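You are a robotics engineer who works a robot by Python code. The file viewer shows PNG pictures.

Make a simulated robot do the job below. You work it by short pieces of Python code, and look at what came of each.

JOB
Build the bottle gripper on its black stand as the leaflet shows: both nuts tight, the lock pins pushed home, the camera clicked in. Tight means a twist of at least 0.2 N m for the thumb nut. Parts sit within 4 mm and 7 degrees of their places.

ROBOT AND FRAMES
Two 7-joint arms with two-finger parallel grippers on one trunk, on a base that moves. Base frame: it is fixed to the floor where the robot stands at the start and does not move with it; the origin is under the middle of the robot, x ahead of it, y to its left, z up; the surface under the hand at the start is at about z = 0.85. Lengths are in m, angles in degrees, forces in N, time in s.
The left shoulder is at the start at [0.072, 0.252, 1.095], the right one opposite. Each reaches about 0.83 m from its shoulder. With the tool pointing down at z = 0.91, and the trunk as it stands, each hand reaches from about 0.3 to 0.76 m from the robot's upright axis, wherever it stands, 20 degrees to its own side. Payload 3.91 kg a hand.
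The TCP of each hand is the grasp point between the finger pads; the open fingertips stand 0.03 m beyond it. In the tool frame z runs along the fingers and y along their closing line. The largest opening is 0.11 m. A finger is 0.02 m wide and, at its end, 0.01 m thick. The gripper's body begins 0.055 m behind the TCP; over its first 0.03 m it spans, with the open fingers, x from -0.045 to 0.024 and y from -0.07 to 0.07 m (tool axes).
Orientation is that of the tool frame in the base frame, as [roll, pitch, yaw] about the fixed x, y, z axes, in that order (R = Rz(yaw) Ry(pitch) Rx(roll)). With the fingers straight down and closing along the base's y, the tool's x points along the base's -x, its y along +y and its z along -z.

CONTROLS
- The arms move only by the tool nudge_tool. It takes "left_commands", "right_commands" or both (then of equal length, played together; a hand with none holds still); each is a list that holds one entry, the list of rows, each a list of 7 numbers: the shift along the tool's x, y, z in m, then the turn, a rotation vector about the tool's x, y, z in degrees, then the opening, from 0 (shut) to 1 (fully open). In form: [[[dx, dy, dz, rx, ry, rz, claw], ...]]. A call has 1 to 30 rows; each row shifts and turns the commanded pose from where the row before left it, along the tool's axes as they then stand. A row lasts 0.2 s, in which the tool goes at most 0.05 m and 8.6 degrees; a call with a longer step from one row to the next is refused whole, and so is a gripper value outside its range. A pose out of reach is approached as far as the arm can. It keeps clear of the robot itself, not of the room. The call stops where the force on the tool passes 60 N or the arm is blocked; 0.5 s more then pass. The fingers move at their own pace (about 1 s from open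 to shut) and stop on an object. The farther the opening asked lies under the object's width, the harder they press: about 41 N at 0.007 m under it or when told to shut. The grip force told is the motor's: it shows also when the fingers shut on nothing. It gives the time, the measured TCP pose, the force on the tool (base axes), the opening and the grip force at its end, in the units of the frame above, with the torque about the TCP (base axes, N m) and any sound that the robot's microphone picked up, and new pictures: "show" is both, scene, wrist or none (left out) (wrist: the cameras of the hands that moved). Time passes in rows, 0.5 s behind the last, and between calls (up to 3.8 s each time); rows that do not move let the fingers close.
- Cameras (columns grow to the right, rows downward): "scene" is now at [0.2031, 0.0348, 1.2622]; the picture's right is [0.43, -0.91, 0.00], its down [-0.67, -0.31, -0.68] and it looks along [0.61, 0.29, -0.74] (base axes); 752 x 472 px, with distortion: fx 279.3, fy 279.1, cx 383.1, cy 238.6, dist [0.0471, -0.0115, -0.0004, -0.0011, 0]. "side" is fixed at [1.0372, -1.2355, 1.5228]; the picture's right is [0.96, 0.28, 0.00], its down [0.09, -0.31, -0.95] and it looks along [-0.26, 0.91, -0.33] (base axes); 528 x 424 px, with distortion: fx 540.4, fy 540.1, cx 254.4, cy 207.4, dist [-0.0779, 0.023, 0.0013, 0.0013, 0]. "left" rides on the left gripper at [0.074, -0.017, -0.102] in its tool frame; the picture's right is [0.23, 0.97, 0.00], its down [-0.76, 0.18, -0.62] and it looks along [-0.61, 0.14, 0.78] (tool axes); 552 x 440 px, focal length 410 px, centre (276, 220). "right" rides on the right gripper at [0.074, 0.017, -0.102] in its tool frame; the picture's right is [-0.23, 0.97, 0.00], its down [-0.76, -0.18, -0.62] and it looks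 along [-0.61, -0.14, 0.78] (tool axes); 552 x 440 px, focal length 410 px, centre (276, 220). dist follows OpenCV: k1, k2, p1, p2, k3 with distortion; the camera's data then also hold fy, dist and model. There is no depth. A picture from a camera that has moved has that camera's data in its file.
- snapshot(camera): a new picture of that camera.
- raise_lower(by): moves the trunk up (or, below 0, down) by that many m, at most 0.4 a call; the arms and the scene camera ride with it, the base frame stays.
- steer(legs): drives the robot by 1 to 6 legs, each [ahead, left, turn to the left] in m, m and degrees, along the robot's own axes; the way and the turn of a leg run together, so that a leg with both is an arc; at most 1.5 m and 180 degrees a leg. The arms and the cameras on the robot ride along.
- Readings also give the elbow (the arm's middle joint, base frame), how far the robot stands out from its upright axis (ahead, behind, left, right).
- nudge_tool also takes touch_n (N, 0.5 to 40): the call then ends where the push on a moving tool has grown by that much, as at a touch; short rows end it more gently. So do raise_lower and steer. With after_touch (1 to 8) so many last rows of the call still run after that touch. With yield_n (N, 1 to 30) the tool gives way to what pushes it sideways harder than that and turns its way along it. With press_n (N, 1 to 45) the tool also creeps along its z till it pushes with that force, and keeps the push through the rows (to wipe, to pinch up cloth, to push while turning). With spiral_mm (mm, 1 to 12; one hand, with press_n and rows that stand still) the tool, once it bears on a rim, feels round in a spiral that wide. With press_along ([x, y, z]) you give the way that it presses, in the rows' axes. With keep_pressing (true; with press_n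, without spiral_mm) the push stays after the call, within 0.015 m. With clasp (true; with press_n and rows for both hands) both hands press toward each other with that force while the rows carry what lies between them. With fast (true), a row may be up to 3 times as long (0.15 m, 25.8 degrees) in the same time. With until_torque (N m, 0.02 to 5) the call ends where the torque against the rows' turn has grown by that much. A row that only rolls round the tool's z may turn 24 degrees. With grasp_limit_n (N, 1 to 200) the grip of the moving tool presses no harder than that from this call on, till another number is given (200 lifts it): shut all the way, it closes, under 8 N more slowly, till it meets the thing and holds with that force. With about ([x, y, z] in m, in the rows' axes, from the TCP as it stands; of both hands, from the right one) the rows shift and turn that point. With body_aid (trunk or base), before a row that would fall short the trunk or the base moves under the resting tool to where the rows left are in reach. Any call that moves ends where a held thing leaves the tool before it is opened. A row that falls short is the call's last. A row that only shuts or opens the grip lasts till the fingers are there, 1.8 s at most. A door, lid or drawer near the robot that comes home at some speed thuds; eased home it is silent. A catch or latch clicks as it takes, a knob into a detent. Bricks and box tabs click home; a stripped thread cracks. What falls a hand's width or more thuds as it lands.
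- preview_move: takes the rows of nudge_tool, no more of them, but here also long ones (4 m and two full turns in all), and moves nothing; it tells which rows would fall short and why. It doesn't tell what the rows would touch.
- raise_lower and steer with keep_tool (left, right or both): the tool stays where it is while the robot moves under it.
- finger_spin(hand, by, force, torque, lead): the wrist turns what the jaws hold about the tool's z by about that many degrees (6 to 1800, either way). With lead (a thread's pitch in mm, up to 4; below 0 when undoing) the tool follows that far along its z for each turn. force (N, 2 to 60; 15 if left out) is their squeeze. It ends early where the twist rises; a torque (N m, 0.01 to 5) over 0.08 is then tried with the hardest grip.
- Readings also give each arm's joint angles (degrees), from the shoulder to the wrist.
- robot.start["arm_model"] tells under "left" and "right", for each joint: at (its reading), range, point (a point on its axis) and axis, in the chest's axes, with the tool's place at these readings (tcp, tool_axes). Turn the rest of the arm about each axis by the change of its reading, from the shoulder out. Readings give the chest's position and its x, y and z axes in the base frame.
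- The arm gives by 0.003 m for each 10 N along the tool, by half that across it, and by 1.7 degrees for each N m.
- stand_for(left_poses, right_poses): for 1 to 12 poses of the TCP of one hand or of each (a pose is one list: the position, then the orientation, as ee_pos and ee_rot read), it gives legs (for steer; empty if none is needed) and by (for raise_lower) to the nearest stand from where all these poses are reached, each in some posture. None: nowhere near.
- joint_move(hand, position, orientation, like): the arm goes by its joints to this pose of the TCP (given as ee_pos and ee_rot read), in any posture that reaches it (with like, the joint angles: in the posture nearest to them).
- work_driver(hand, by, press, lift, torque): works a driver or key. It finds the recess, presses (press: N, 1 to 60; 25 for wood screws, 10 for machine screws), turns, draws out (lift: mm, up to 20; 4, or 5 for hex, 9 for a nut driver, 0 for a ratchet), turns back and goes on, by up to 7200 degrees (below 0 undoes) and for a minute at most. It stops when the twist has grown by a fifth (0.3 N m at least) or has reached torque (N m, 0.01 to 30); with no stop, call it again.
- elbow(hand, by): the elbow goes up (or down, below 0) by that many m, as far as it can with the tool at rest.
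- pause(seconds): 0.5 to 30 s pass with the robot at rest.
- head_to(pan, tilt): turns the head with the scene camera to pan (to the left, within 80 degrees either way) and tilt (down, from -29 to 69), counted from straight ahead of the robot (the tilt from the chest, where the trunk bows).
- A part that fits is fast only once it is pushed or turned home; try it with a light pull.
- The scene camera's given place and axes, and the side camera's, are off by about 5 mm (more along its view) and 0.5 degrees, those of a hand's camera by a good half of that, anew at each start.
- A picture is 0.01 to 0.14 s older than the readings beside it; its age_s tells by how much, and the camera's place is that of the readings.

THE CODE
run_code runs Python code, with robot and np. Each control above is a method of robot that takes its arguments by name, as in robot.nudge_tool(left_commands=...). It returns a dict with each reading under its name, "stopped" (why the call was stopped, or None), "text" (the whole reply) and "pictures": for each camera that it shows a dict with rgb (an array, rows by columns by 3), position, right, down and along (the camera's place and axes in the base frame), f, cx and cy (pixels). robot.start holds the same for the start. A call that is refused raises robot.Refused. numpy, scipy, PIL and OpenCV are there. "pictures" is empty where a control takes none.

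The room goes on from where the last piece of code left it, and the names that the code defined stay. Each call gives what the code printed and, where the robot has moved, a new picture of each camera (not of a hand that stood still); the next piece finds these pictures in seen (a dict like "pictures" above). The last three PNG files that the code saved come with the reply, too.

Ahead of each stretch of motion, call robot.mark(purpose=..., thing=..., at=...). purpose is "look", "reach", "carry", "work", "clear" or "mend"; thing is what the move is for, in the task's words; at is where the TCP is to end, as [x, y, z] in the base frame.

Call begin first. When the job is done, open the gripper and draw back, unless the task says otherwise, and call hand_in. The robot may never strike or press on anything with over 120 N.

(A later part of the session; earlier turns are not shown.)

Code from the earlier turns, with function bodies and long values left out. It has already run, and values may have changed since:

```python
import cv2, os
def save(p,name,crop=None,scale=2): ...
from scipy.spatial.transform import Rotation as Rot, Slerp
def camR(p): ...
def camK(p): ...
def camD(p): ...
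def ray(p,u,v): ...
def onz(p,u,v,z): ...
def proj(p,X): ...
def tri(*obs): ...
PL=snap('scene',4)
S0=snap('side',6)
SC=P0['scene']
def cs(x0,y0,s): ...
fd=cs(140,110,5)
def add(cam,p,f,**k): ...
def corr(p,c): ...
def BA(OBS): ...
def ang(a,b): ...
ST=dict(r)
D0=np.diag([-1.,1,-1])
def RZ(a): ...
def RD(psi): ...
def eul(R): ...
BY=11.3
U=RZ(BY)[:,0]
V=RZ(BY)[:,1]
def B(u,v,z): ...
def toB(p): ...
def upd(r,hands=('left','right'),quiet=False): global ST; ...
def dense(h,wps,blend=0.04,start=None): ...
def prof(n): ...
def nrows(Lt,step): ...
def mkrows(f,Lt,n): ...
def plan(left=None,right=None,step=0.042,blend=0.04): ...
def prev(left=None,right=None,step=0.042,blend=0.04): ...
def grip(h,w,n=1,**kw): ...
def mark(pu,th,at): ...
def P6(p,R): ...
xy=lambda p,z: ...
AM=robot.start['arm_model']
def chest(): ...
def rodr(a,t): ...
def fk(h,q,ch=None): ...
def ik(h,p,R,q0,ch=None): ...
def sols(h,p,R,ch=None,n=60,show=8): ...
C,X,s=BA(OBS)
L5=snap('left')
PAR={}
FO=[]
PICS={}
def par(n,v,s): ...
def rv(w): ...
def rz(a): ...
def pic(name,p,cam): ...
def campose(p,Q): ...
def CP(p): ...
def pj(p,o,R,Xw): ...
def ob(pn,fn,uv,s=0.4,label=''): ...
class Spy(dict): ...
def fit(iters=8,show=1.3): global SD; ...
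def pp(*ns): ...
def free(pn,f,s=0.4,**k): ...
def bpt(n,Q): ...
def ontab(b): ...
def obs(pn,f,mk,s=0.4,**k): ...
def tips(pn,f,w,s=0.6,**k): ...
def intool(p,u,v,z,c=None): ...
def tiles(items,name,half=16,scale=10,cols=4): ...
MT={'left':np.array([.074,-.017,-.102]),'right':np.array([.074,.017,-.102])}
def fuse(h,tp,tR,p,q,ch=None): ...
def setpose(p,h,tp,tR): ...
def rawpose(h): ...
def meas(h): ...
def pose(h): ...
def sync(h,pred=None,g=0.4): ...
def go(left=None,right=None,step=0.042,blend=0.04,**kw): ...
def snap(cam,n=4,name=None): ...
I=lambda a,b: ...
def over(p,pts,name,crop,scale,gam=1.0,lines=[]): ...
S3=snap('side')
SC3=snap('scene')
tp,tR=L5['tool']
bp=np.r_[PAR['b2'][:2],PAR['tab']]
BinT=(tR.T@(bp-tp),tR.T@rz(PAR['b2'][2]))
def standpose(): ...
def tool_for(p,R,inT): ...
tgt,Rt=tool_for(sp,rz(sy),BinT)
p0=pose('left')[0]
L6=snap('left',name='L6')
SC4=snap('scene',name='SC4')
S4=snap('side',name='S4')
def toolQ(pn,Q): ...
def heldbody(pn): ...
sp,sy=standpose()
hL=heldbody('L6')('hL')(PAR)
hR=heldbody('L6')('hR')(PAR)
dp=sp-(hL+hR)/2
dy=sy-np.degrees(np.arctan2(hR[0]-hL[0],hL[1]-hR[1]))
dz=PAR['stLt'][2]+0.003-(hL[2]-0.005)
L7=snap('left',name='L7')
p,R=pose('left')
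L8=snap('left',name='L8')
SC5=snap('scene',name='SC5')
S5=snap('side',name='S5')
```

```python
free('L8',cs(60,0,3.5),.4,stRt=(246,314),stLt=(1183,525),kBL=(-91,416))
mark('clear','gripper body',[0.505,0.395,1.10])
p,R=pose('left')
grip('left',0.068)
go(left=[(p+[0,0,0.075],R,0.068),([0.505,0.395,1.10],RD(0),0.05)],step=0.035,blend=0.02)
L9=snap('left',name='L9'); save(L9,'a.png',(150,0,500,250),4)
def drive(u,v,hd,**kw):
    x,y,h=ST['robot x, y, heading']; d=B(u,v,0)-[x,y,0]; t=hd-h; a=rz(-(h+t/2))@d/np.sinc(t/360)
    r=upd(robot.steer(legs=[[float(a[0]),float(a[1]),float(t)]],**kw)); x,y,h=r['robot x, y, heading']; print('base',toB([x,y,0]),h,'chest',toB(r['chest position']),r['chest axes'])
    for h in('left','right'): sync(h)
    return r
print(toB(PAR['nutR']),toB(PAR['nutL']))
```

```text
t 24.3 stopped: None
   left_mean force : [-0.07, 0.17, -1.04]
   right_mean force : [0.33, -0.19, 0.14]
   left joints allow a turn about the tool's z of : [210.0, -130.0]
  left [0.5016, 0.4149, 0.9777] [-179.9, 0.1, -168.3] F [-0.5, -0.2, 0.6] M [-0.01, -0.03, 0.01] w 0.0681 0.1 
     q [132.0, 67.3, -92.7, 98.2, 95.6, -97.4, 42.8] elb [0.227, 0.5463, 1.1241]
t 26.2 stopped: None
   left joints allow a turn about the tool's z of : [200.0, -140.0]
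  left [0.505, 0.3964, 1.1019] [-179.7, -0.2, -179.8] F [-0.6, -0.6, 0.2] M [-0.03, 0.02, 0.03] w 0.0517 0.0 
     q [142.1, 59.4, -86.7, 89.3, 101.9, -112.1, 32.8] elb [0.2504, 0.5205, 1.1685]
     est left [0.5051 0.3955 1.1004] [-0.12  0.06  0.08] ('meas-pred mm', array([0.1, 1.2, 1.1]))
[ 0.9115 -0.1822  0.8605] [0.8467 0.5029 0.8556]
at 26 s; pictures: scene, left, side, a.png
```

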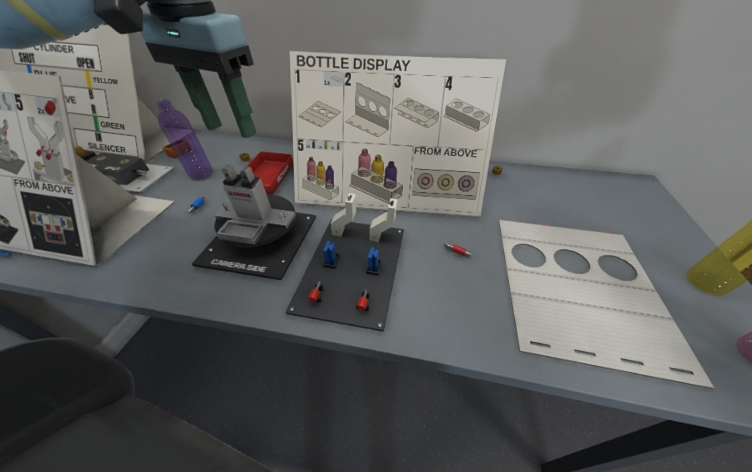

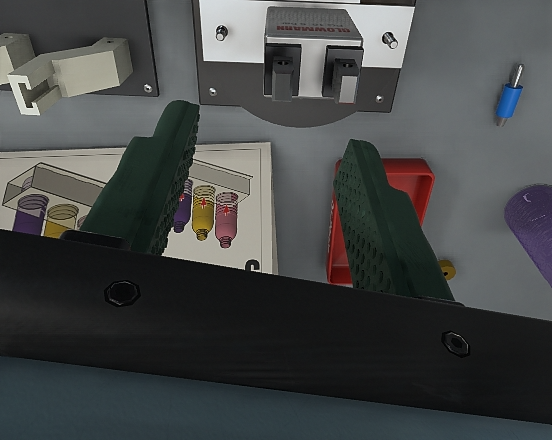

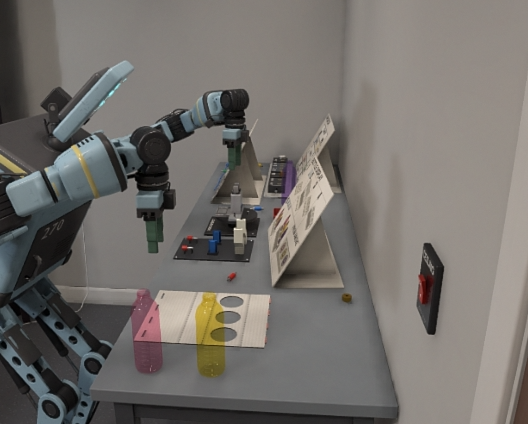

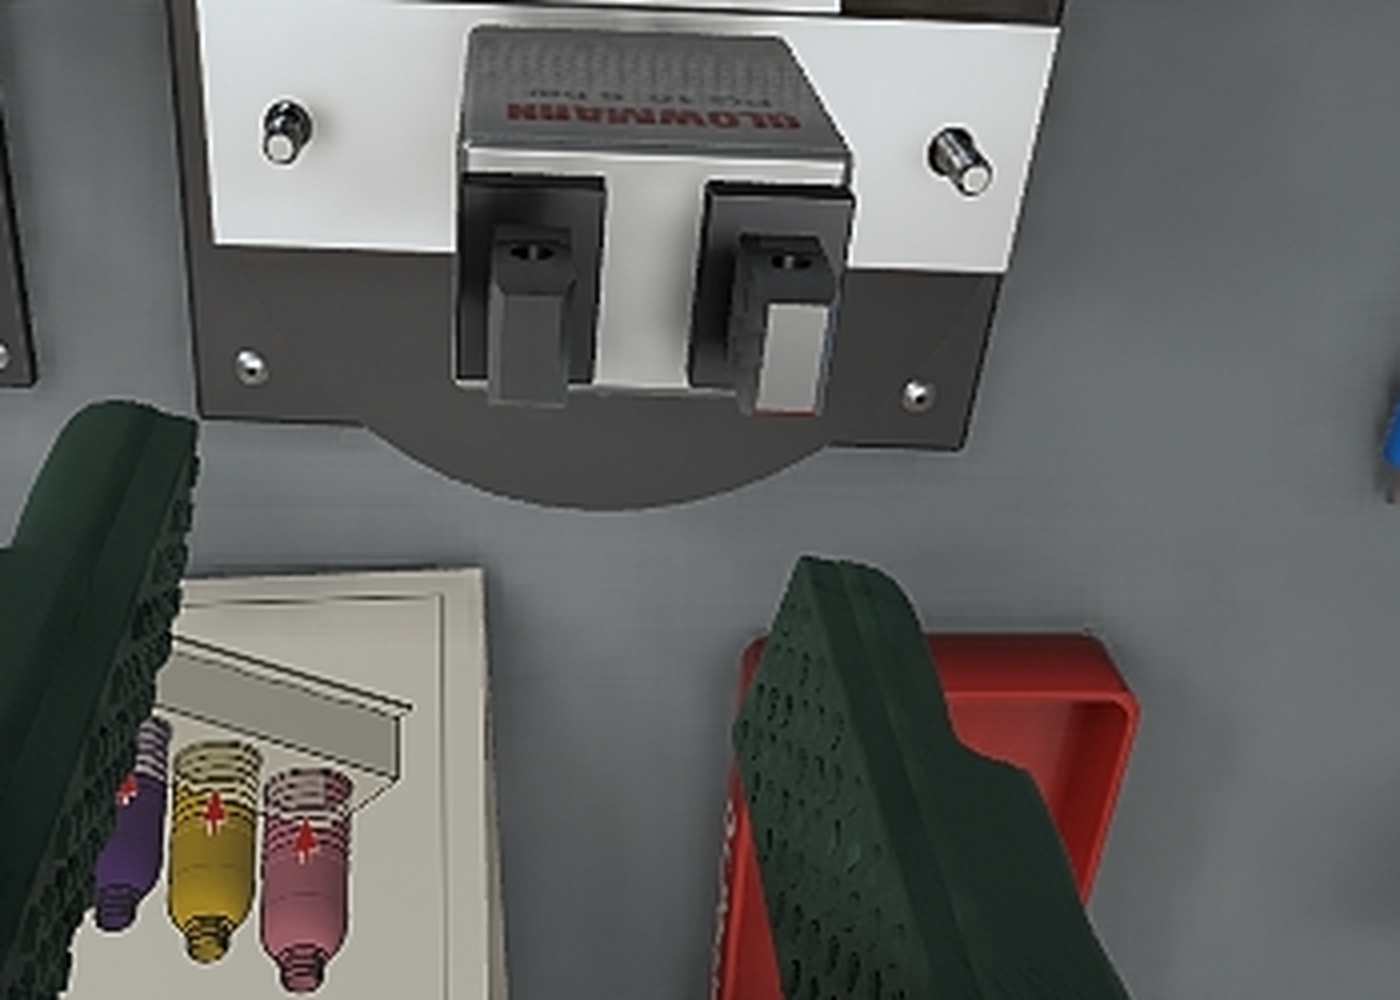

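```python
par('b3',[.5025,.416,.9035,11.6],np.array([.01,.01,.01,3]))
def onstand(b='b3'): return lambda n:(lambda Q:Q[b][:3]+rz(Q[b][3])@bpt(n,Q))
obs('L9',cs(150,0,4),onstand(),fBR=(213,244),fBL=(1004,271),fFL=(1061,27),oR=(533,251),oL=(790,261),tL=(793,358),tR=(530,348),jRFR=(463,181),jRFL=(606,186),jRBR=(456,380),jRBL=(592,384),jLFR=(708,189),jLFL=(854,196))
free('L9',cs(150,0,4),.4,stRt=(280,149),stLt=(977,180),sBR=(251,367),sBL=(917,396))
free('L9',I,.6,nutL=(446,273))
tips('L9',cs(150,0,4),.0505,nm=(198,419),np=(803,556))
ob(None,lambda Q:Q['b3'][2]-Q['tab'][0]-0.05,[0],0.0004,'standh')
fit(); pp('Cleft','b3','stLt','stRt','tab','BM','nutL'); print(toB(PAR['nutL']))
mark('reach','thumb nuts',B(0.777,-0.228,1.10))
r=drive(0.21,0.015,15.3)
SC6=snap('scene',name='SC6'); S6=snap('side',name='S6'); L10=snap('left',name='L10'); R2=snap('right',name='R2')
pts=[PAR[n] for n in('kFR','kBR','kBL','kFL','f1','f2','p1','p2','sFL','sFR','sBR','stLt','stRt','nutL','nutR')]
over(SC6,pts,'a.png',(100,100,700,472),2.5)
```

```text
rms 0.86 bad: [('S0', 'tR', [-0.2, -1.7]), ('L5', 'tRFL', [1.3, 0.4]), ('L5', 'jRFR', [-1.0, -1.0]), ('SC4', 'fFR', [-0.9, -0.5])]
  Cleft [ 0.0012  0.0036  0.0022 -0.001   0.0033 -0.0053] +- [0.0002 0.0006 0.0009 0.0014 0.001  0.001 ]
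  b3 [ 0.5023  0.416   0.9034 11.7347] +- [0.0004 0.0003 0.0012 0.1442]
  stLt [0.491  0.4712 0.9238] +- [0.0004 0.0003 0.0011]
  stRt [0.5133 0.3614 0.9238] +- [0.0004 0.0003 0.0011]
  tab [0.8531] +- [0.0011]
  BM [0.056  0.0195 0.0698 0.005  0.008  0.016  0.0922 0.1034 0.0067 0.0036 0.0127 0.0093 0.081 ] +- [0.0001 0.0001 0.0001 0.0003 0.0001 0.     0.0004 0.0004 0.0001 0.     0.0001 0.     0.0004]
  nutL [0.7334 0.662  0.8541] +- [0.0036 0.0036 0.004 ]
[0.8489 0.5055 0.8541]
t 28.4 stopped: None
  left [0.5795, 0.5763, 1.1002] [-179.7, -0.3, -164.2] F [-0.1, 0.2, 0.3] M [0.0, 0.02, -0.01] w 0.0517 0.1 
     q [142.1, 59.4, -86.7, 89.3, 101.9, -112.1, 32.8] elb [0.3, 0.6321, 1.1697]
  right [0.8027, -0.0642, 1.1012] [-179.9, 0.0, -149.6] F [-0.6, 0.3, -0.2] M [-0.01, -0.05, 0.02] w 0.0501 0.0 
     q [143.2, 43.3, -90.9, 84.0, -74.6, 106.4, -152.2] elb [0.6216, -0.2981, 1.1952]
base [0.2076 0.0211 0.    ] 15.6 chest [0.2604 0.0228 1.1042] [[0.8329, 0.2323, -0.5023], [-0.2687, 0.9632, 0.0001], [0.4838, 0.1349, 0.8647]]
     est left [0.5792 0.5759 1.1002] [-0.32  0.2  15.77] 
     est right [ 0.8027 -0.0648  1.1008] [-0.11 -0.06 30.47]
at 28 s; pictures: scene, right, left, side, a.png
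```

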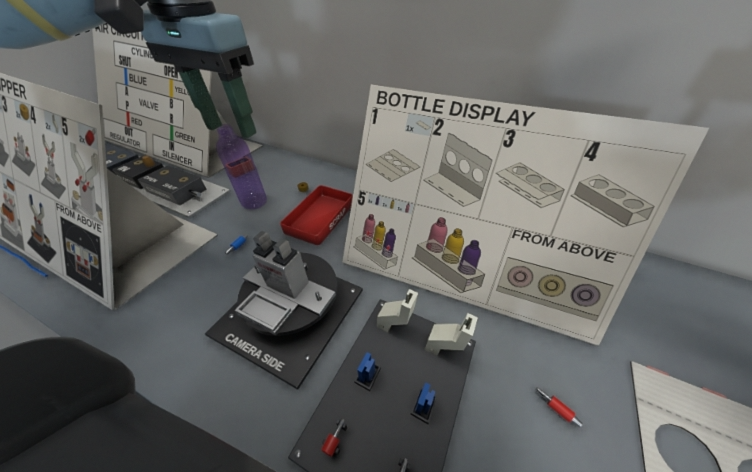

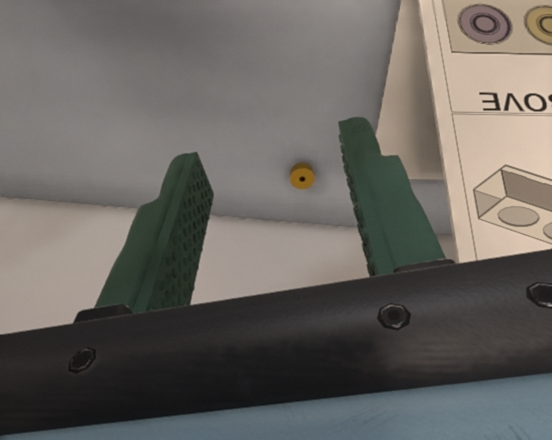

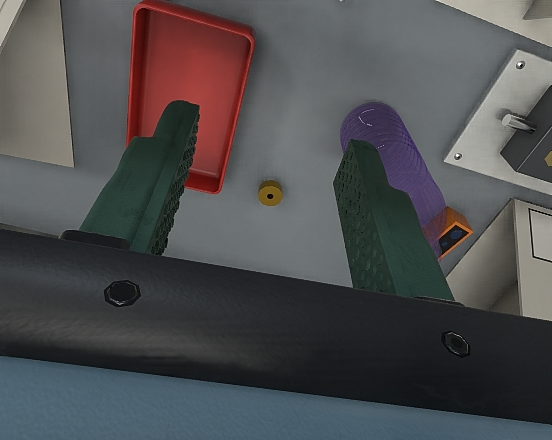

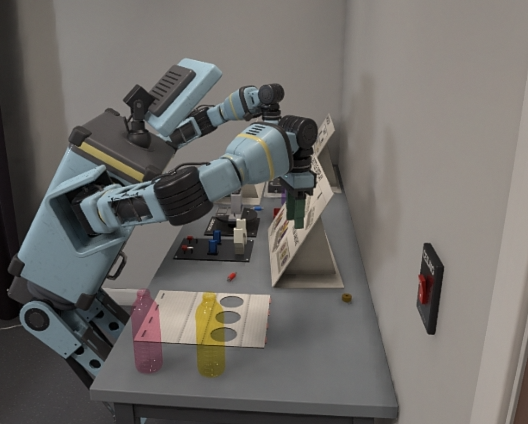

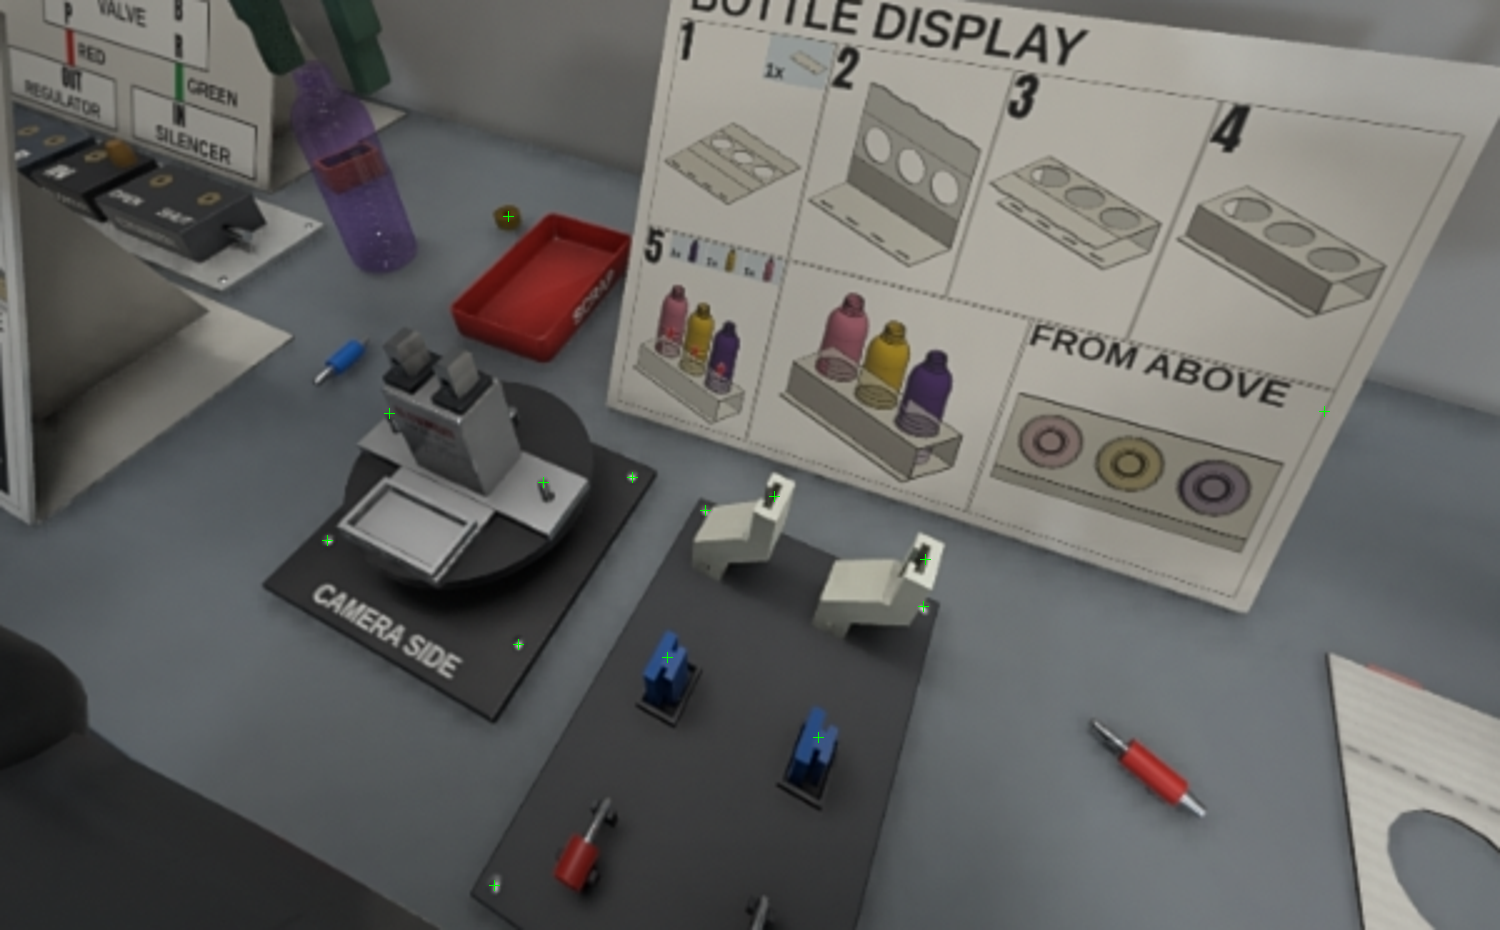

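```python
free('SC6',cs(100,100,2.5),.5,kFL=(495,885),kBR=(923,607),kBL=(705,511),sFL=(328,541),sFR=(518,644),sBR=(632,477),f1=(773,495),f2=(924,558),p1=(668,656),p2=(819,737))
tiles([(L10,271,193),(R2,302,176),(L10,450,233),(SC6,303,187)],'a.png',half=30,scale=10,cols=2)
def nutfit(p,uv,half=30):
    u0,v0=int(uv[0])-half,int(uv[1])-half; a=p['rgb'][max(v0,0):v0+2*half,max(u0,0):u0+2*half].astype(float)
    m=((a[...,0]-a[...,2])/(a[...,0]+a[...,2]+1)>0.33).astype(np.uint8); cn=max(cv2.findContours(m,cv2.RETR_EXTERNAL,cv2.CHAIN_APPROX_NONE)[0],key=len)[:,0]+[max(u0,0)+.5,max(v0,0)+.5]
    return cn
TAB=0.8535
for p,uv in((L10,(271,193)),(R2,(302,176))):
    cn=nutfit(p,uv); c=CP(p); m=(cn.min(0)+cn.max(0))/2; Xn=onz(c,*m,TAB+.006); print(toB(Xn),'dia',(np.ptp(cn[:,0])+1)/410.4*((Xn-c['position'])@c['along']))
c6=CP(SC6); c1=CP(SC3); sd=CP(S0)
t=tri((c6,100,104),(CP(SC),88,52),(CP(PL),382.4,175.6)); print('gripper leaflet TR',toB(t[0]),t[1],'BR',toB(onz(c6,114,309,TAB)))
t=tri((c6,708,128),(CP(SC),533,42),(sd,*fd(970,422))); print('display TR',toB(t[0]),t[1],'BR',toB(onz(c6,599,345,TAB)))
t=tri((c6,372,85),(CP(SC),310,32),(sd,*fd(876,226))); print('display TL',toB(t[0]),t[1],'BL',toB(onz(c6,343,263,TAB)))
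t=tri((c6,223,129),(CP(PL),421.5,196),(c1,165,102)); print('bottle top',toB(t[0]),t[1])
print('back edge',toB(onz(CP(R2),0,197,TAB)),toB(onz(CP(R2),350,227,TAB)))
print('cam',toB(onz(CP(L10),452,238,TAB+.028)))
print('tray',[toB(onz(CP(L10),*a,TAB+.022)) for a in((219,193),(255,35))])
print('air leaflet BR',toB(onz(CP(L10),513,198,TAB)),'manifold',toB(onz(CP(L10),443,163,TAB)))
```

```text
[0.8403 0.497  0.8595] dia 0.024356612428177094
[ 0.9106 -0.1809  0.8595] dia 0.02366411811917399
gripper leaflet TR [0.5893 0.5459 1.1166] [[0.6, 1.4], [0.5, 1.5], [0.3, -1.5]] BR [0.4446 0.5563 0.8535]
display TR [ 0.8702 -0.1171  1.1151] [[-0.1, -0.7], [0.1, 0.8], [0.0, -0.2]] BR [ 0.7206 -0.1307  0.8535]
display TL [0.8338 0.3005 1.1147] [[-0.3, 0.1], [0.3, 0.2], [0.1, -0.2]] BL [0.6835 0.2875 0.8535]
bottle top [0.7371 0.5534 1.0308] [[0.1, -0.5], [0.8, -0.2], [-1.0, 0.9]]
back edge [ 0.974  -0.4908  0.8535] [ 0.974  -0.1181  0.8535]
cam [0.8203 0.6878 0.8815]
tray [array([0.8445, 0.4469, 0.8755]), array([0.6956, 0.4401, 0.8755])]
air leaflet BR [0.7711 0.7393 0.8535] manifold [0.7572 0.6477 0.8535]
at 28 s; pictures: a.png
```

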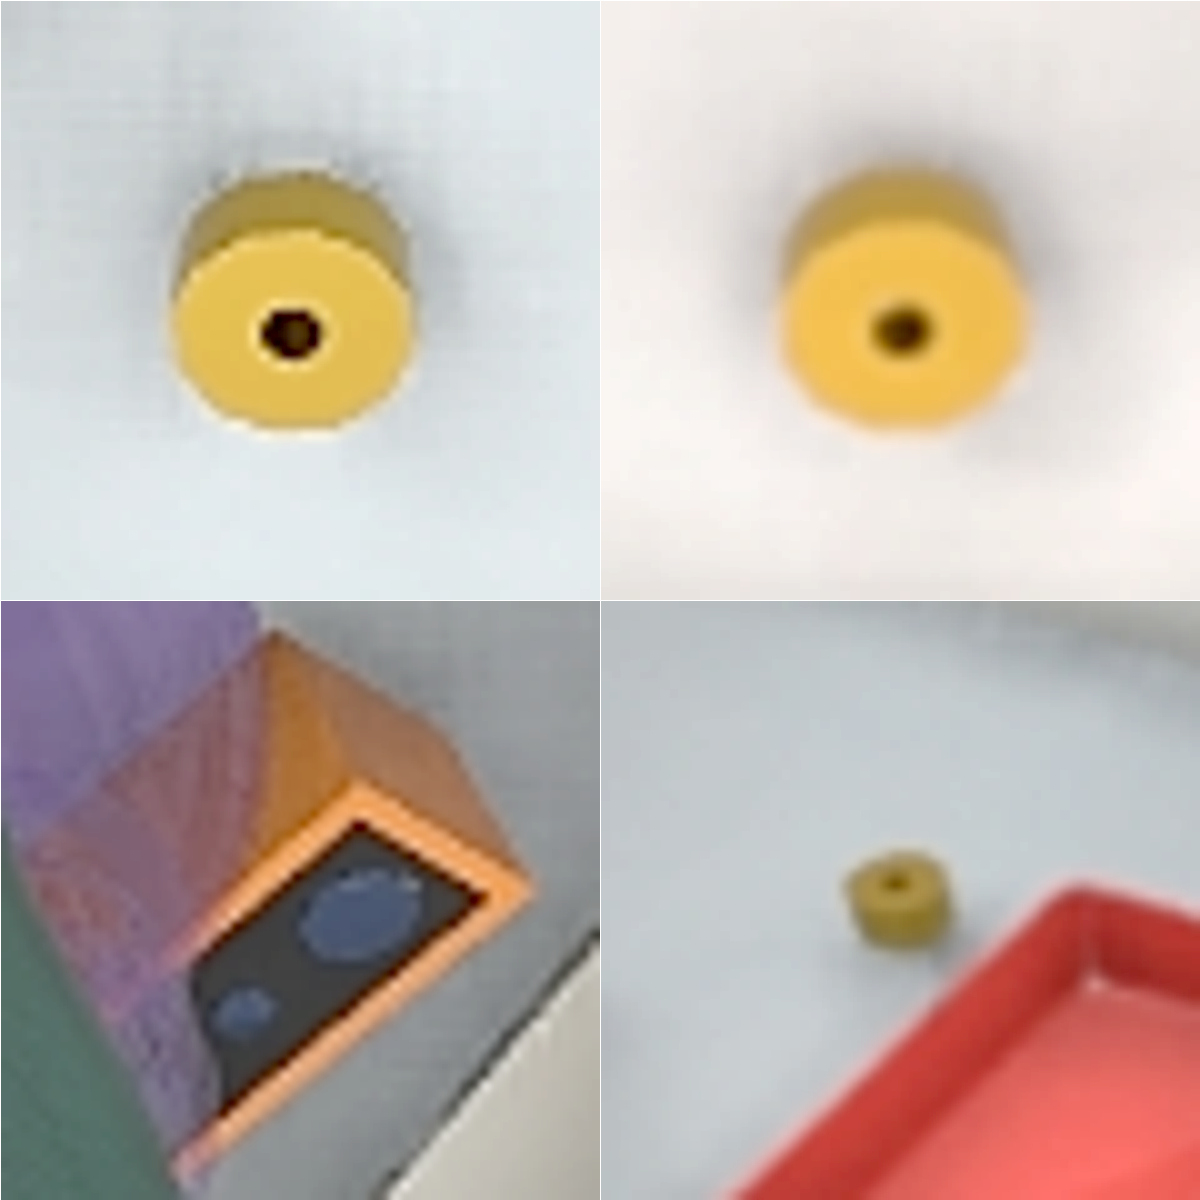

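```python
def quad(a,b,c,d,n=30):
    s,t=np.meshgrid(np.linspace(0,1,n),np.linspace(0,1,n)); s=s.reshape(-1,1);t=t.reshape(-1,1)
    return (1-t)*((1-s)*B(*a)+s*B(*b))+t*((1-s)*B(*d)+s*B(*c))
def bottle(u,v):
    return np.array([B(u+r_*np.cos(a),v+r_*np.sin(a),z) for z,r_ in [(z,.028) for z in np.arange(.86,.995,.012)]+[(1.003,.023),(1.013,.015),(1.032,.015)] for a in np.linspace(0,6.28,16)])
OB={'grip_leaf':quad((.4446,.5563,TAB),(.46,.98,TAB),(.60,.97,1.117),(.589,.546,1.117)),'disp_leaf':quad((.7206,-.1307,TAB),(.6835,.2875,TAB),(.834,.3005,1.116),(.870,-.117,1.116)),
    'air_leaf':quad((.771,.739,TAB),(.76,1.16,TAB),(.91,1.16,1.117),(.92,.742,1.117)),'purple':bottle(.740,.555),'yellow':bottle(.61,-.499),'pink':bottle(.48,-.504),
    'wall':quad((.974,-.5,TAB),(.974,.9,TAB),(.974,.9,1.4),(.974,-.5,1.4),90),
    'asm':np.array([B(.574+a,.3095+b,z) for a in np.linspace(-.016,.016,4) for b in np.linspace(-.026,.026,6) for z in np.linspace(.91,1.007,10)])}
def rbox(P,c,A,hs,r):
    q=np.abs((P-c)@A)-(np.array(hs)-r); return np.linalg.norm(np.maximum(q,0),axis=1)+np.minimum(q.max(1),0)-r
def caps(P,a,b,r):
    t=np.clip((P-a)@(b-a)/((b-a)@(b-a)),0,1); return np.linalg.norm(P-a-t[:,None]*(b-a),axis=1)-r
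def clear(h,q,w=0.05,ch=None,lim=0.06):
    p,R,pts,ax=fk(h,q,ch); A=np.stack([ax[4],ax[5],np.cross(ax[4],ax[5])],1); d=(pts[3]-pts[5]); d/=np.linalg.norm(d); out=[]
    for n,P in OB.items():
        ds={'upper':caps(P,pts[1],pts[3],.06),'fore':caps(P,pts[3],pts[5]+.15*d,.045),'bulge':rbox(P,pts[5]+.115*d,A,(.06,.057,.057),.025),'wrist':rbox(P,pts[5],A,(.036,.042,.036),.012),
            'flange':caps(P,p-.125*R[:,2],p-.14*R[:,2],.04),'body':rbox(P,p+R@[-.0105,0,-.085],R,(.0345,max(.052,w/2+.018),.03),.003),'cam':rbox(P,p+R@(MT[h]+[.005,0,-.01]),R,(.026,.024,.03),.01)}
        k=min(ds,key=lambda k:ds[k].min())
        if ds[k].min()<lim: out.append((n,k,round(float(ds[k].min()),3)))
    return out
def ik3(h,p,R,q3,q0=None,ch=None):
    q=np.array(q0 if q0 is not None else ST[h+'_joint angles'],float); q[2]=q3; keep=AM[h]['range'][2]; AM[h]['range'][2]=[q3,q3]
    lo,hi=np.array(AM[h]['range']).T; AM[h]['range'][2]=keep
    for it in range(100):
        a,b,pts,ax=fk(h,q,ch); e=np.r_[p-a,0.3*Rot.from_matrix(R@b.T).as_rotvec()]
        if np.linalg.norm(e)<2e-4: return q
        J=np.r_[np.cross(ax,a-pts).T,0.3*ax.T]; J[:,2]=0
        dq=np.degrees(J.T@np.linalg.solve(J@J.T+1e-5*np.eye(6),e)); dq*=min(1,15/np.abs(dq).max()); q=np.clip(q+dq,lo,hi)
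nL=onz(CP(L10),241+29.2,163+33.3,TAB+.012); nR=onz(CP(R2),272+30.3,146+32.9,TAB+.012); print(toB(nL),toB(nR))
for z in(1.04,.98,.93,.886):
    for q3 in(-80,-90,-105):
        q=ik3('right',xy(nR,z),RD(BY+6),q3); print('R',z,q3,None if q is None else (q.round(0),toB(fk('right',q)[2][3]).round(2),clear('right',q)))
for z in(1.04,.98,.886):
    for q3 in(-90,-115,-130,-142):
        q=ik3('left',xy(nL,z),RD(BY+12),q3); print('L',z,q3,None if q is None else (q.round(0),toB(fk('left',q)[2][3]).round(2),clear('left',q)))
```

```text
[0.8395 0.4971 0.8655] [ 0.9102 -0.1809  0.8655]
R 1.04 -80 (array([ 130.,   16.,  -80.,   33.,  -95.,  105., -164.]), array([ 0.62, -0.27,  1.15]), [('disp_leaf', 'body', 0.019), ('wall', 'wrist', 0.014)])
R 1.04 -90 (array([ 133.,   16.,  -90.,   33.,  -86.,  102., -164.]), array([ 0.62, -0.27,  1.16]), [('disp_leaf', 'body', 0.019), ('wall', 'wrist', 0.014)])
R 1.04 -105 (array([ 137.,   15., -105.,   33.,  -73.,   98., -165.]), array([ 0.62, -0.26,  1.18]), [('disp_leaf', 'body', 0.019), ('wall', 'body', 0.015)])
R 0.98 -80 (array([ 124.,   20.,  -80.,   41.,  -96.,  100., -160.]), array([ 0.62, -0.29,  1.12]), [('disp_leaf', 'body', 0.027), ('wall', 'wrist', 0.014)])
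R 0.98 -90 (array([ 127.,   20.,  -90.,   41.,  -87.,   97., -160.]), array([ 0.62, -0.29,  1.13]), [('disp_leaf', 'body', 0.027), ('wall', 'body', 0.015)])
R 0.98 -105 (array([ 132.,   19., -105.,   41.,  -74.,   91., -161.]), array([ 0.62, -0.29,  1.15]), [('disp_leaf', 'body', 0.027), ('wall', 'body', 0.015)])
R 0.93 -80 (array([ 119.,   21.,  -80.,   44.,  -98.,   96., -159.]), array([ 0.62, -0.29,  1.09]), [('disp_leaf', 'cam', 0.027), ('wall', 'body', 0.015)])
R 0.93 -90 (array([ 123.,   21.,  -90.,   44.,  -89.,   92., -159.]), array([ 0.62, -0.29,  1.11]), [('disp_leaf', 'cam', 0.027), ('wall', 'body', 0.015)])
R 0.93 -105 (array([ 128.,   20., -105.,   44.,  -76.,   87., -159.]), array([ 0.62, -0.29,  1.13]), [('disp_leaf', 'cam', 0.027), ('wall', 'body', 0.015)])
R 0.886 -80 (array([ 115.,   21.,  -80.,   44.,  -99.,   92., -159.]), array([ 0.62, -0.29,  1.07]), [('disp_leaf', 'cam', 0.027), ('wall', 'body', 0.015)])
R 0.886 -90 (array([ 118.,   21.,  -90.,   44.,  -91.,   88., -159.]), array([ 0.62, -0.3 ,  1.08]), [('disp_leaf', 'cam', 0.027), ('wall', 'body', 0.015)])
R 0.886 -105 (array([ 124.,   20., -105.,   44.,  -78.,   83., -159.]), array([ 0.62, -0.29,  1.11]), [('disp_leaf', 'cam', 0.027), ('wall', 'body', 0.015)])
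L 1.04 -90 (array([ 133.,   29.,  -90.,   27.,   90., -103.,    6.]), array([0.55, 0.43, 1.16]), [])
L 1.04 -115 (array([ 139.,   28., -115.,   27.,  112.,  -97.,    5.]), array([0.54, 0.43, 1.18]), [])
L 1.04 -130 (array([ 142.,   26., -130.,   27.,  125.,  -94.,    3.]), array([0.54, 0.42, 1.19]), [])
L 1.04 -142 (array([ 144.,   25., -142.,   27.,  136.,  -92.,    1.]), array([0.54, 0.42, 1.2 ]), [])
L 0.98 -90 (array([127.,  34., -90.,  37.,  90., -97.,  10.]), array([0.54, 0.46, 1.13]), [('grip_leaf', 'fore', 0.038), ('purple', 'body', 0.053)])
L 0.98 -115 (array([ 135.,   33., -115.,   37.,  111.,  -90.,    9.]), array([0.53, 0.45, 1.16]), [('grip_leaf', 'fore', 0.049), ('purple', 'body', 0.053)])
L 0.98 -130 (array([ 139.,   31., -130.,   37.,  124.,  -86.,    7.]), array([0.54, 0.45, 1.17]), [('purple', 'body', 0.053)])
L 0.98 -142 (array([ 142.,   28., -142.,   37.,  134.,  -83.,    5.]), array([0.54, 0.44, 1.18]), [('purple', 'body', 0.053)])
L 0.886 -90 (array([118.,  36., -90.,  40.,  90., -88.,  12.]), array([0.53, 0.47, 1.09]), [('grip_leaf', 'upper', 0.028), ('purple', 'bulge', 0.002)])
L 0.886 -115 (array([ 127.,   34., -115.,   40.,  110.,  -81.,   11.]), array([0.54, 0.46, 1.11]), [('grip_leaf', 'fore', 0.033), ('purple', 'bulge', 0.008)])
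L 0.886 -130 (array([ 131.,   32., -130.,   40.,  123.,  -77.,    9.]), array([0.54, 0.45, 1.13]), [('grip_leaf', 'fore', 0.039), ('purple', 'bulge', 0.012)])
L 0.886 -142 (array([ 134.,   29., -142.,   40.,  134.,  -73.,    6.]), array([0.54, 0.44, 1.14]), [('grip_leaf', 'fore', 0.048), ('purple', 'bulge', 0.016)])
at 28 s; pictures: none, as the robot has not moved
```

```python
Rn=RD(BY+6)
w=[(B(.885,-.215,1.0),RD(BY+10),0.045),(xy(nR,0.935)-0.004*U-0.004*V,Rn,0.042)]
prev(right=w+[(xy(nR,0.8865),Rn)])
mark('reach','thumb nut',xy(nR,0.8865))
go(right=w,step=0.035)
print(clear('right',ST['right_joint angles']))
R3=snap('right',name='R3'); S7=snap('side',name='S7'); SC7=snap('scene',name='SC7')
save(R3,'a.png',(150,40,400,240),5)
def boxl(tp,tR,lo,hi):
    c=lambda i,j,k:tp+tR@np.array([(lo,hi)[i][0],(lo,hi)[j][1],(lo,hi)[k][2]])
    return [[c(0,0,k),c(1,0,k),c(1,1,k),c(0,1,k),c(0,0,k)] for k in(0,1)]+[[c(i,j,0),c(i,j,1)] for i in(0,1) for j in(0,1)]
tp,tR=R3['tool']
over(S7,[tp+tR@[-.045,-.015,z] for z in(-.055,-.075,-.095,-.115)],'b.png',(290,170,400,310),8,0.6,boxl(tp,tR,(-.022,-.052,-.075),(.022,.052,-.055)));
tp,tR=L5['tool']
over(S3,[tp+tR@[-.045,-.015,z] for z in(-.055,-.075,-.095,-.115)],'c.png',(150,195,230,285),12,0.6,boxl(tp,tR,(-.022,-.052,-.075),(.022,.052,-.055)));
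```

```text
preview 9 every row is in reach
t 30.6 stopped: None
   right joints allow a turn about the tool's z of : [330.0, -10.0]
  right [0.9255, -0.0007, 0.9368] [-179.9, -0.1, -162.5] F [-0.7, -0.3, -0.4] M [0.01, 0.01, -0.01] w 0.044 0.0 
     q [125.0, 22.2, -94.9, 46.0, -84.7, 90.8, -158.2] elb [0.67, -0.1739, 1.118]
     est right [ 0.9263 -0.0007  0.9366] [-0.09 -0.07 17.47] ('meas-pred mm', array([1.5, 3.1, 1.6]))
[('disp_leaf', 'cam', 0.028), ('wall', 'body', 0.018)]
at 31 s; pictures: scene, right, side, a.png, b.png, c.png
```

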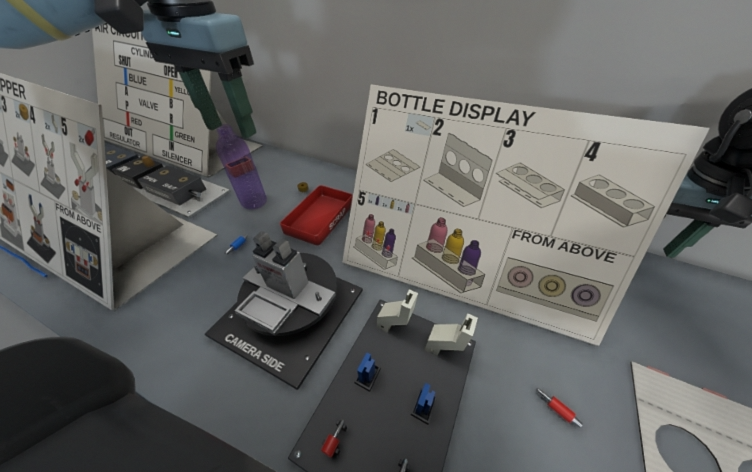

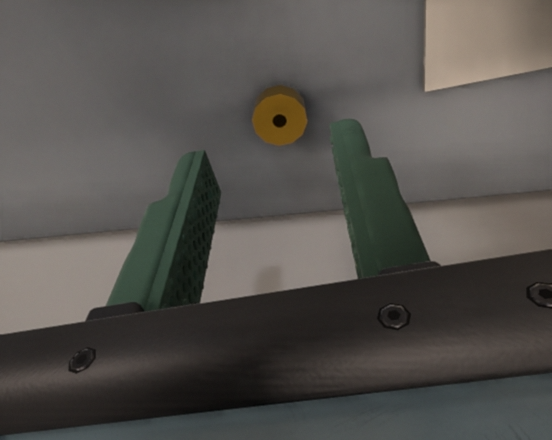

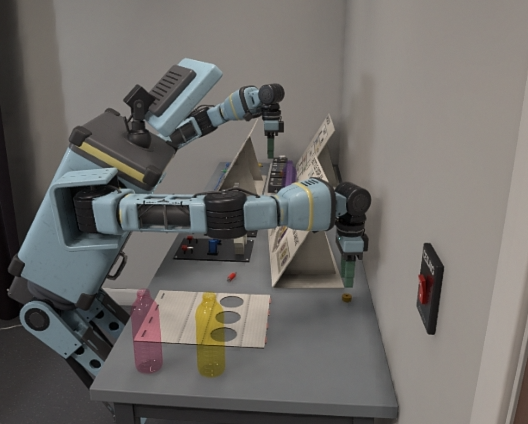

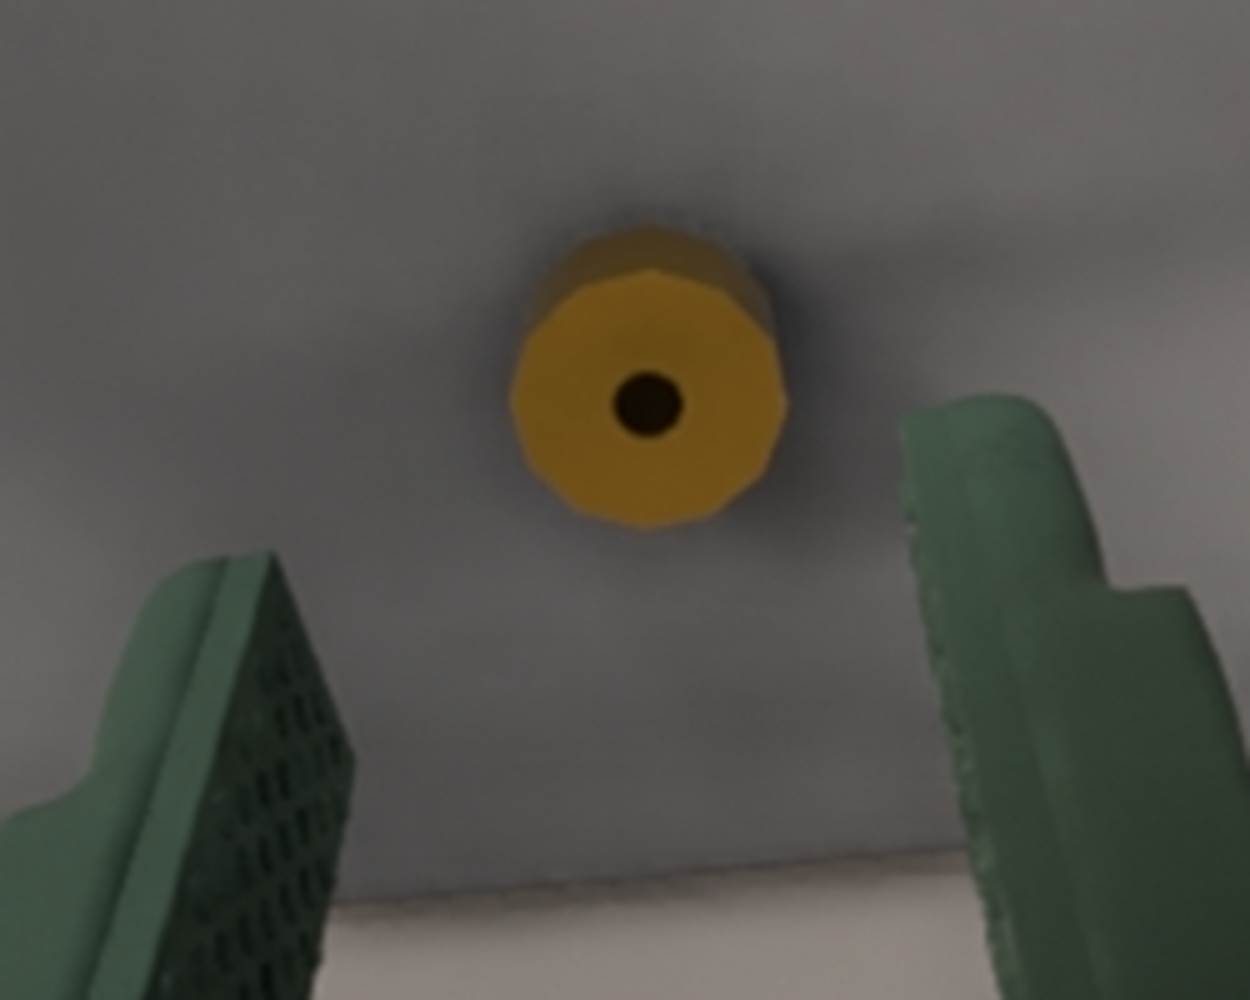

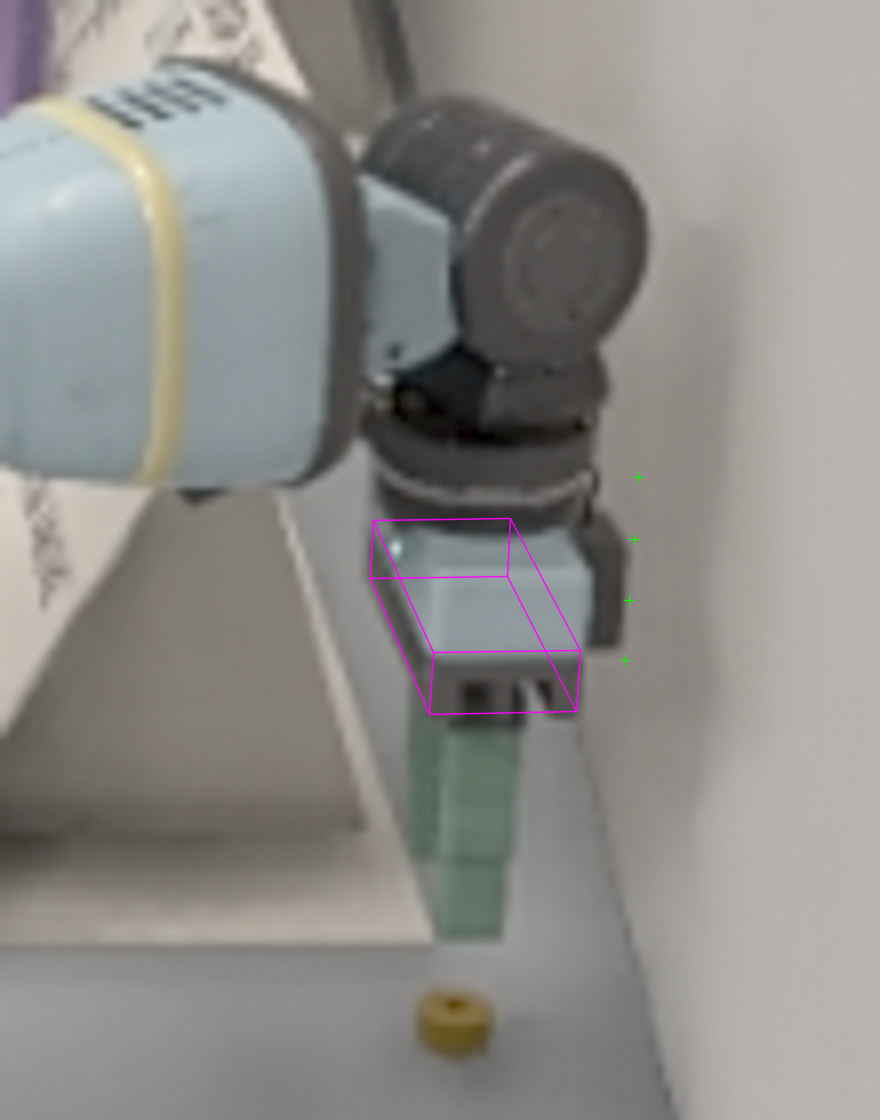

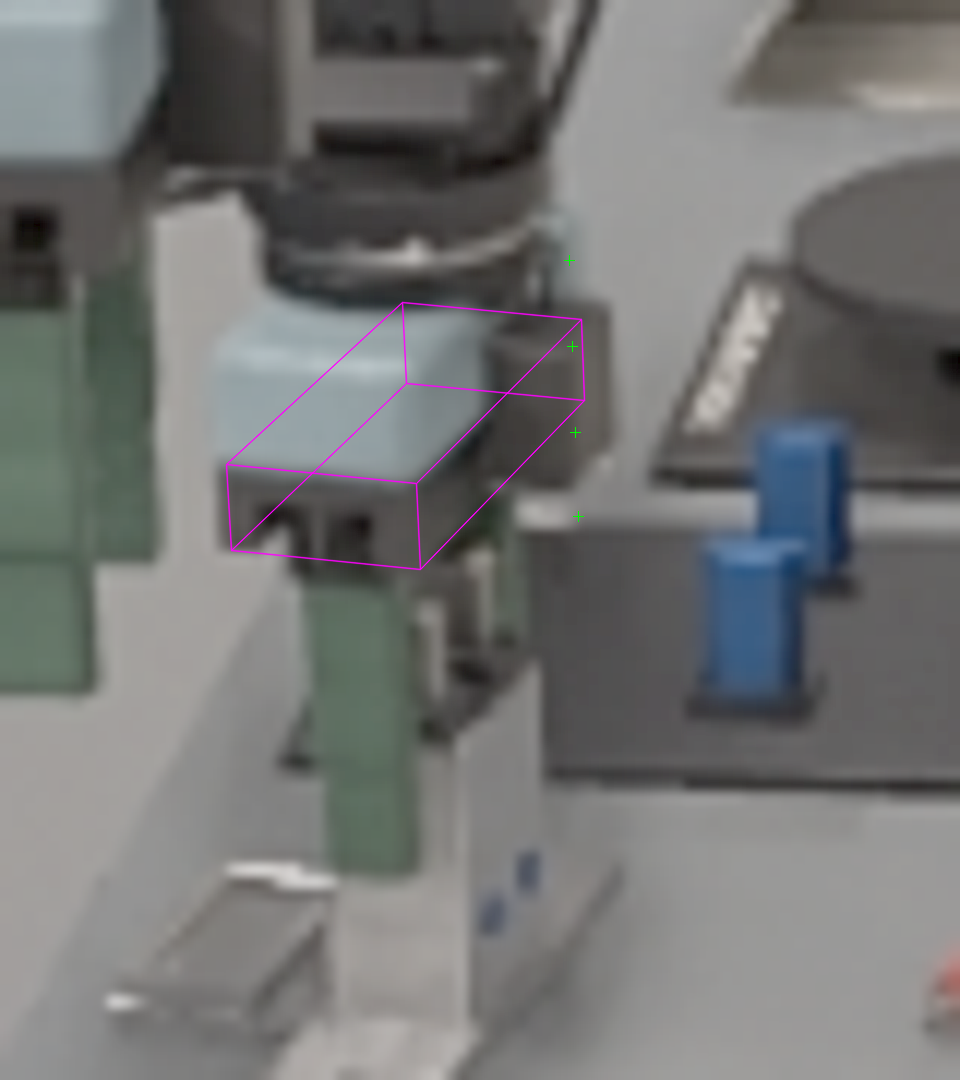

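```python
R3b=snap('right'); print(R3b['tool'][0]-R3['tool'][0], np.abs(R3b['rgb'].astype(float)-R3['rgb']).max())
def darkc(p,uv,half=10):
    u0,v0=int(uv[0])-half,int(uv[1])-half; a=p['rgb'][v0:v0+2*half+1,u0:u0+2*half+1,0].astype(float)
    hi=np.percentile(a,75); lo=np.percentile(a,3); w=np.clip(((hi-a)/(hi-lo)-0.3)/0.4,0,1); yy,xx=np.mgrid[:2*half+1,:2*half+1]
    return (u0+.5+(w*xx).sum()/w.sum(),v0+.5+(w*yy).sum()/w.sum())
uv=darkc(R3,(279,121)); print(uv,darkc(R3b,(279,121)))
X['nRt']=nR.copy(); free('R3',I,.3,nRt=uv); free('R2',I,.3,nRt=(302.3,178.9)); free('S7',cs(290,170,8),.3,nRt=(455,1004))
tips('R3',cs(150,40,5),.044,nm=(274,550),np=(901,412),fm=(356,760))
tp,tR=R3['tool']; ob('S7',lambda Q:toolQ('R3',Q)[0]+toolQ('R3',Q)[1]@[0,-.031,.029],cs(290,170,8)(472,940),.4,'ftip')
fit(); pp('Cright','nRt','tab'); tp,tR=toolQ('R3',PAR); d=PAR['nRt']-tp; print(d,tR.T@d)
p,R=pose('right'); tgt=xy(p+d,PAR['tab'][0]+0.0335); print(tgt)
assert np.linalg.norm(d[:2])<0.01
go(right=[(tgt+[0,0,.02],Rn),(tgt,Rn,0.036)],step=0.016,blend=0.015)
R4=snap('right',name='R4'); save(R4,'a.png',(150,40,400,240),5)
```

```text
[0. 0. 0.] 4.0
(np.float64(279.6140143469723), np.float64(120.89229751933635)) (np.float64(279.6161820781697), np.float64(120.88778995869082))
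rms 0.84 bad: [('S0', 'tR', [-0.0, -1.7]), ('L5', 'tRFL', [1.3, 0.4]), ('L5', 'jRFR', [-1.0, -1.0]), ('SC4', 'fFR', [-0.9, -0.5]), ('L9', 'tipnm', [1.7, 1.0])]
  Cright [ 0.0021  0.0003 -0.0022  0.0026 -0.0035 -0.0012] +- [0.0003 0.0006 0.0008 0.0019 0.0018 0.0019]
  nRt [0.9293 0.0021 0.8663] +- [0.0006 0.0004 0.0012]
  tab [0.8536] +- [0.0009]
[ 0.0031  0.003  -0.0701] [-0.0038  0.002   0.0701]
[0.9295 0.0023 0.8871]
t 32.0 stopped: None
   right joints allow a turn about the tool's z of : [330.0, -10.0]
  right [0.9277, 0.0004, 0.8847] [-179.9, 0.2, -163.0] F [-0.2, 0.2, -0.6] M [-0.02, -0.02, -0.01] w 0.0361 0.1 
     q [120.4, 21.6, -95.5, 45.0, -86.1, 86.3, -158.1] elb [0.6718, -0.1686, 1.0936]
     est right [0.9276 0.0003 0.8852] [-0.06 -0.13 16.97] ('meas-pred mm', array([-1.8, -2. , -1.8]))
at 32 s; pictures: scene, right, side, a.png
```

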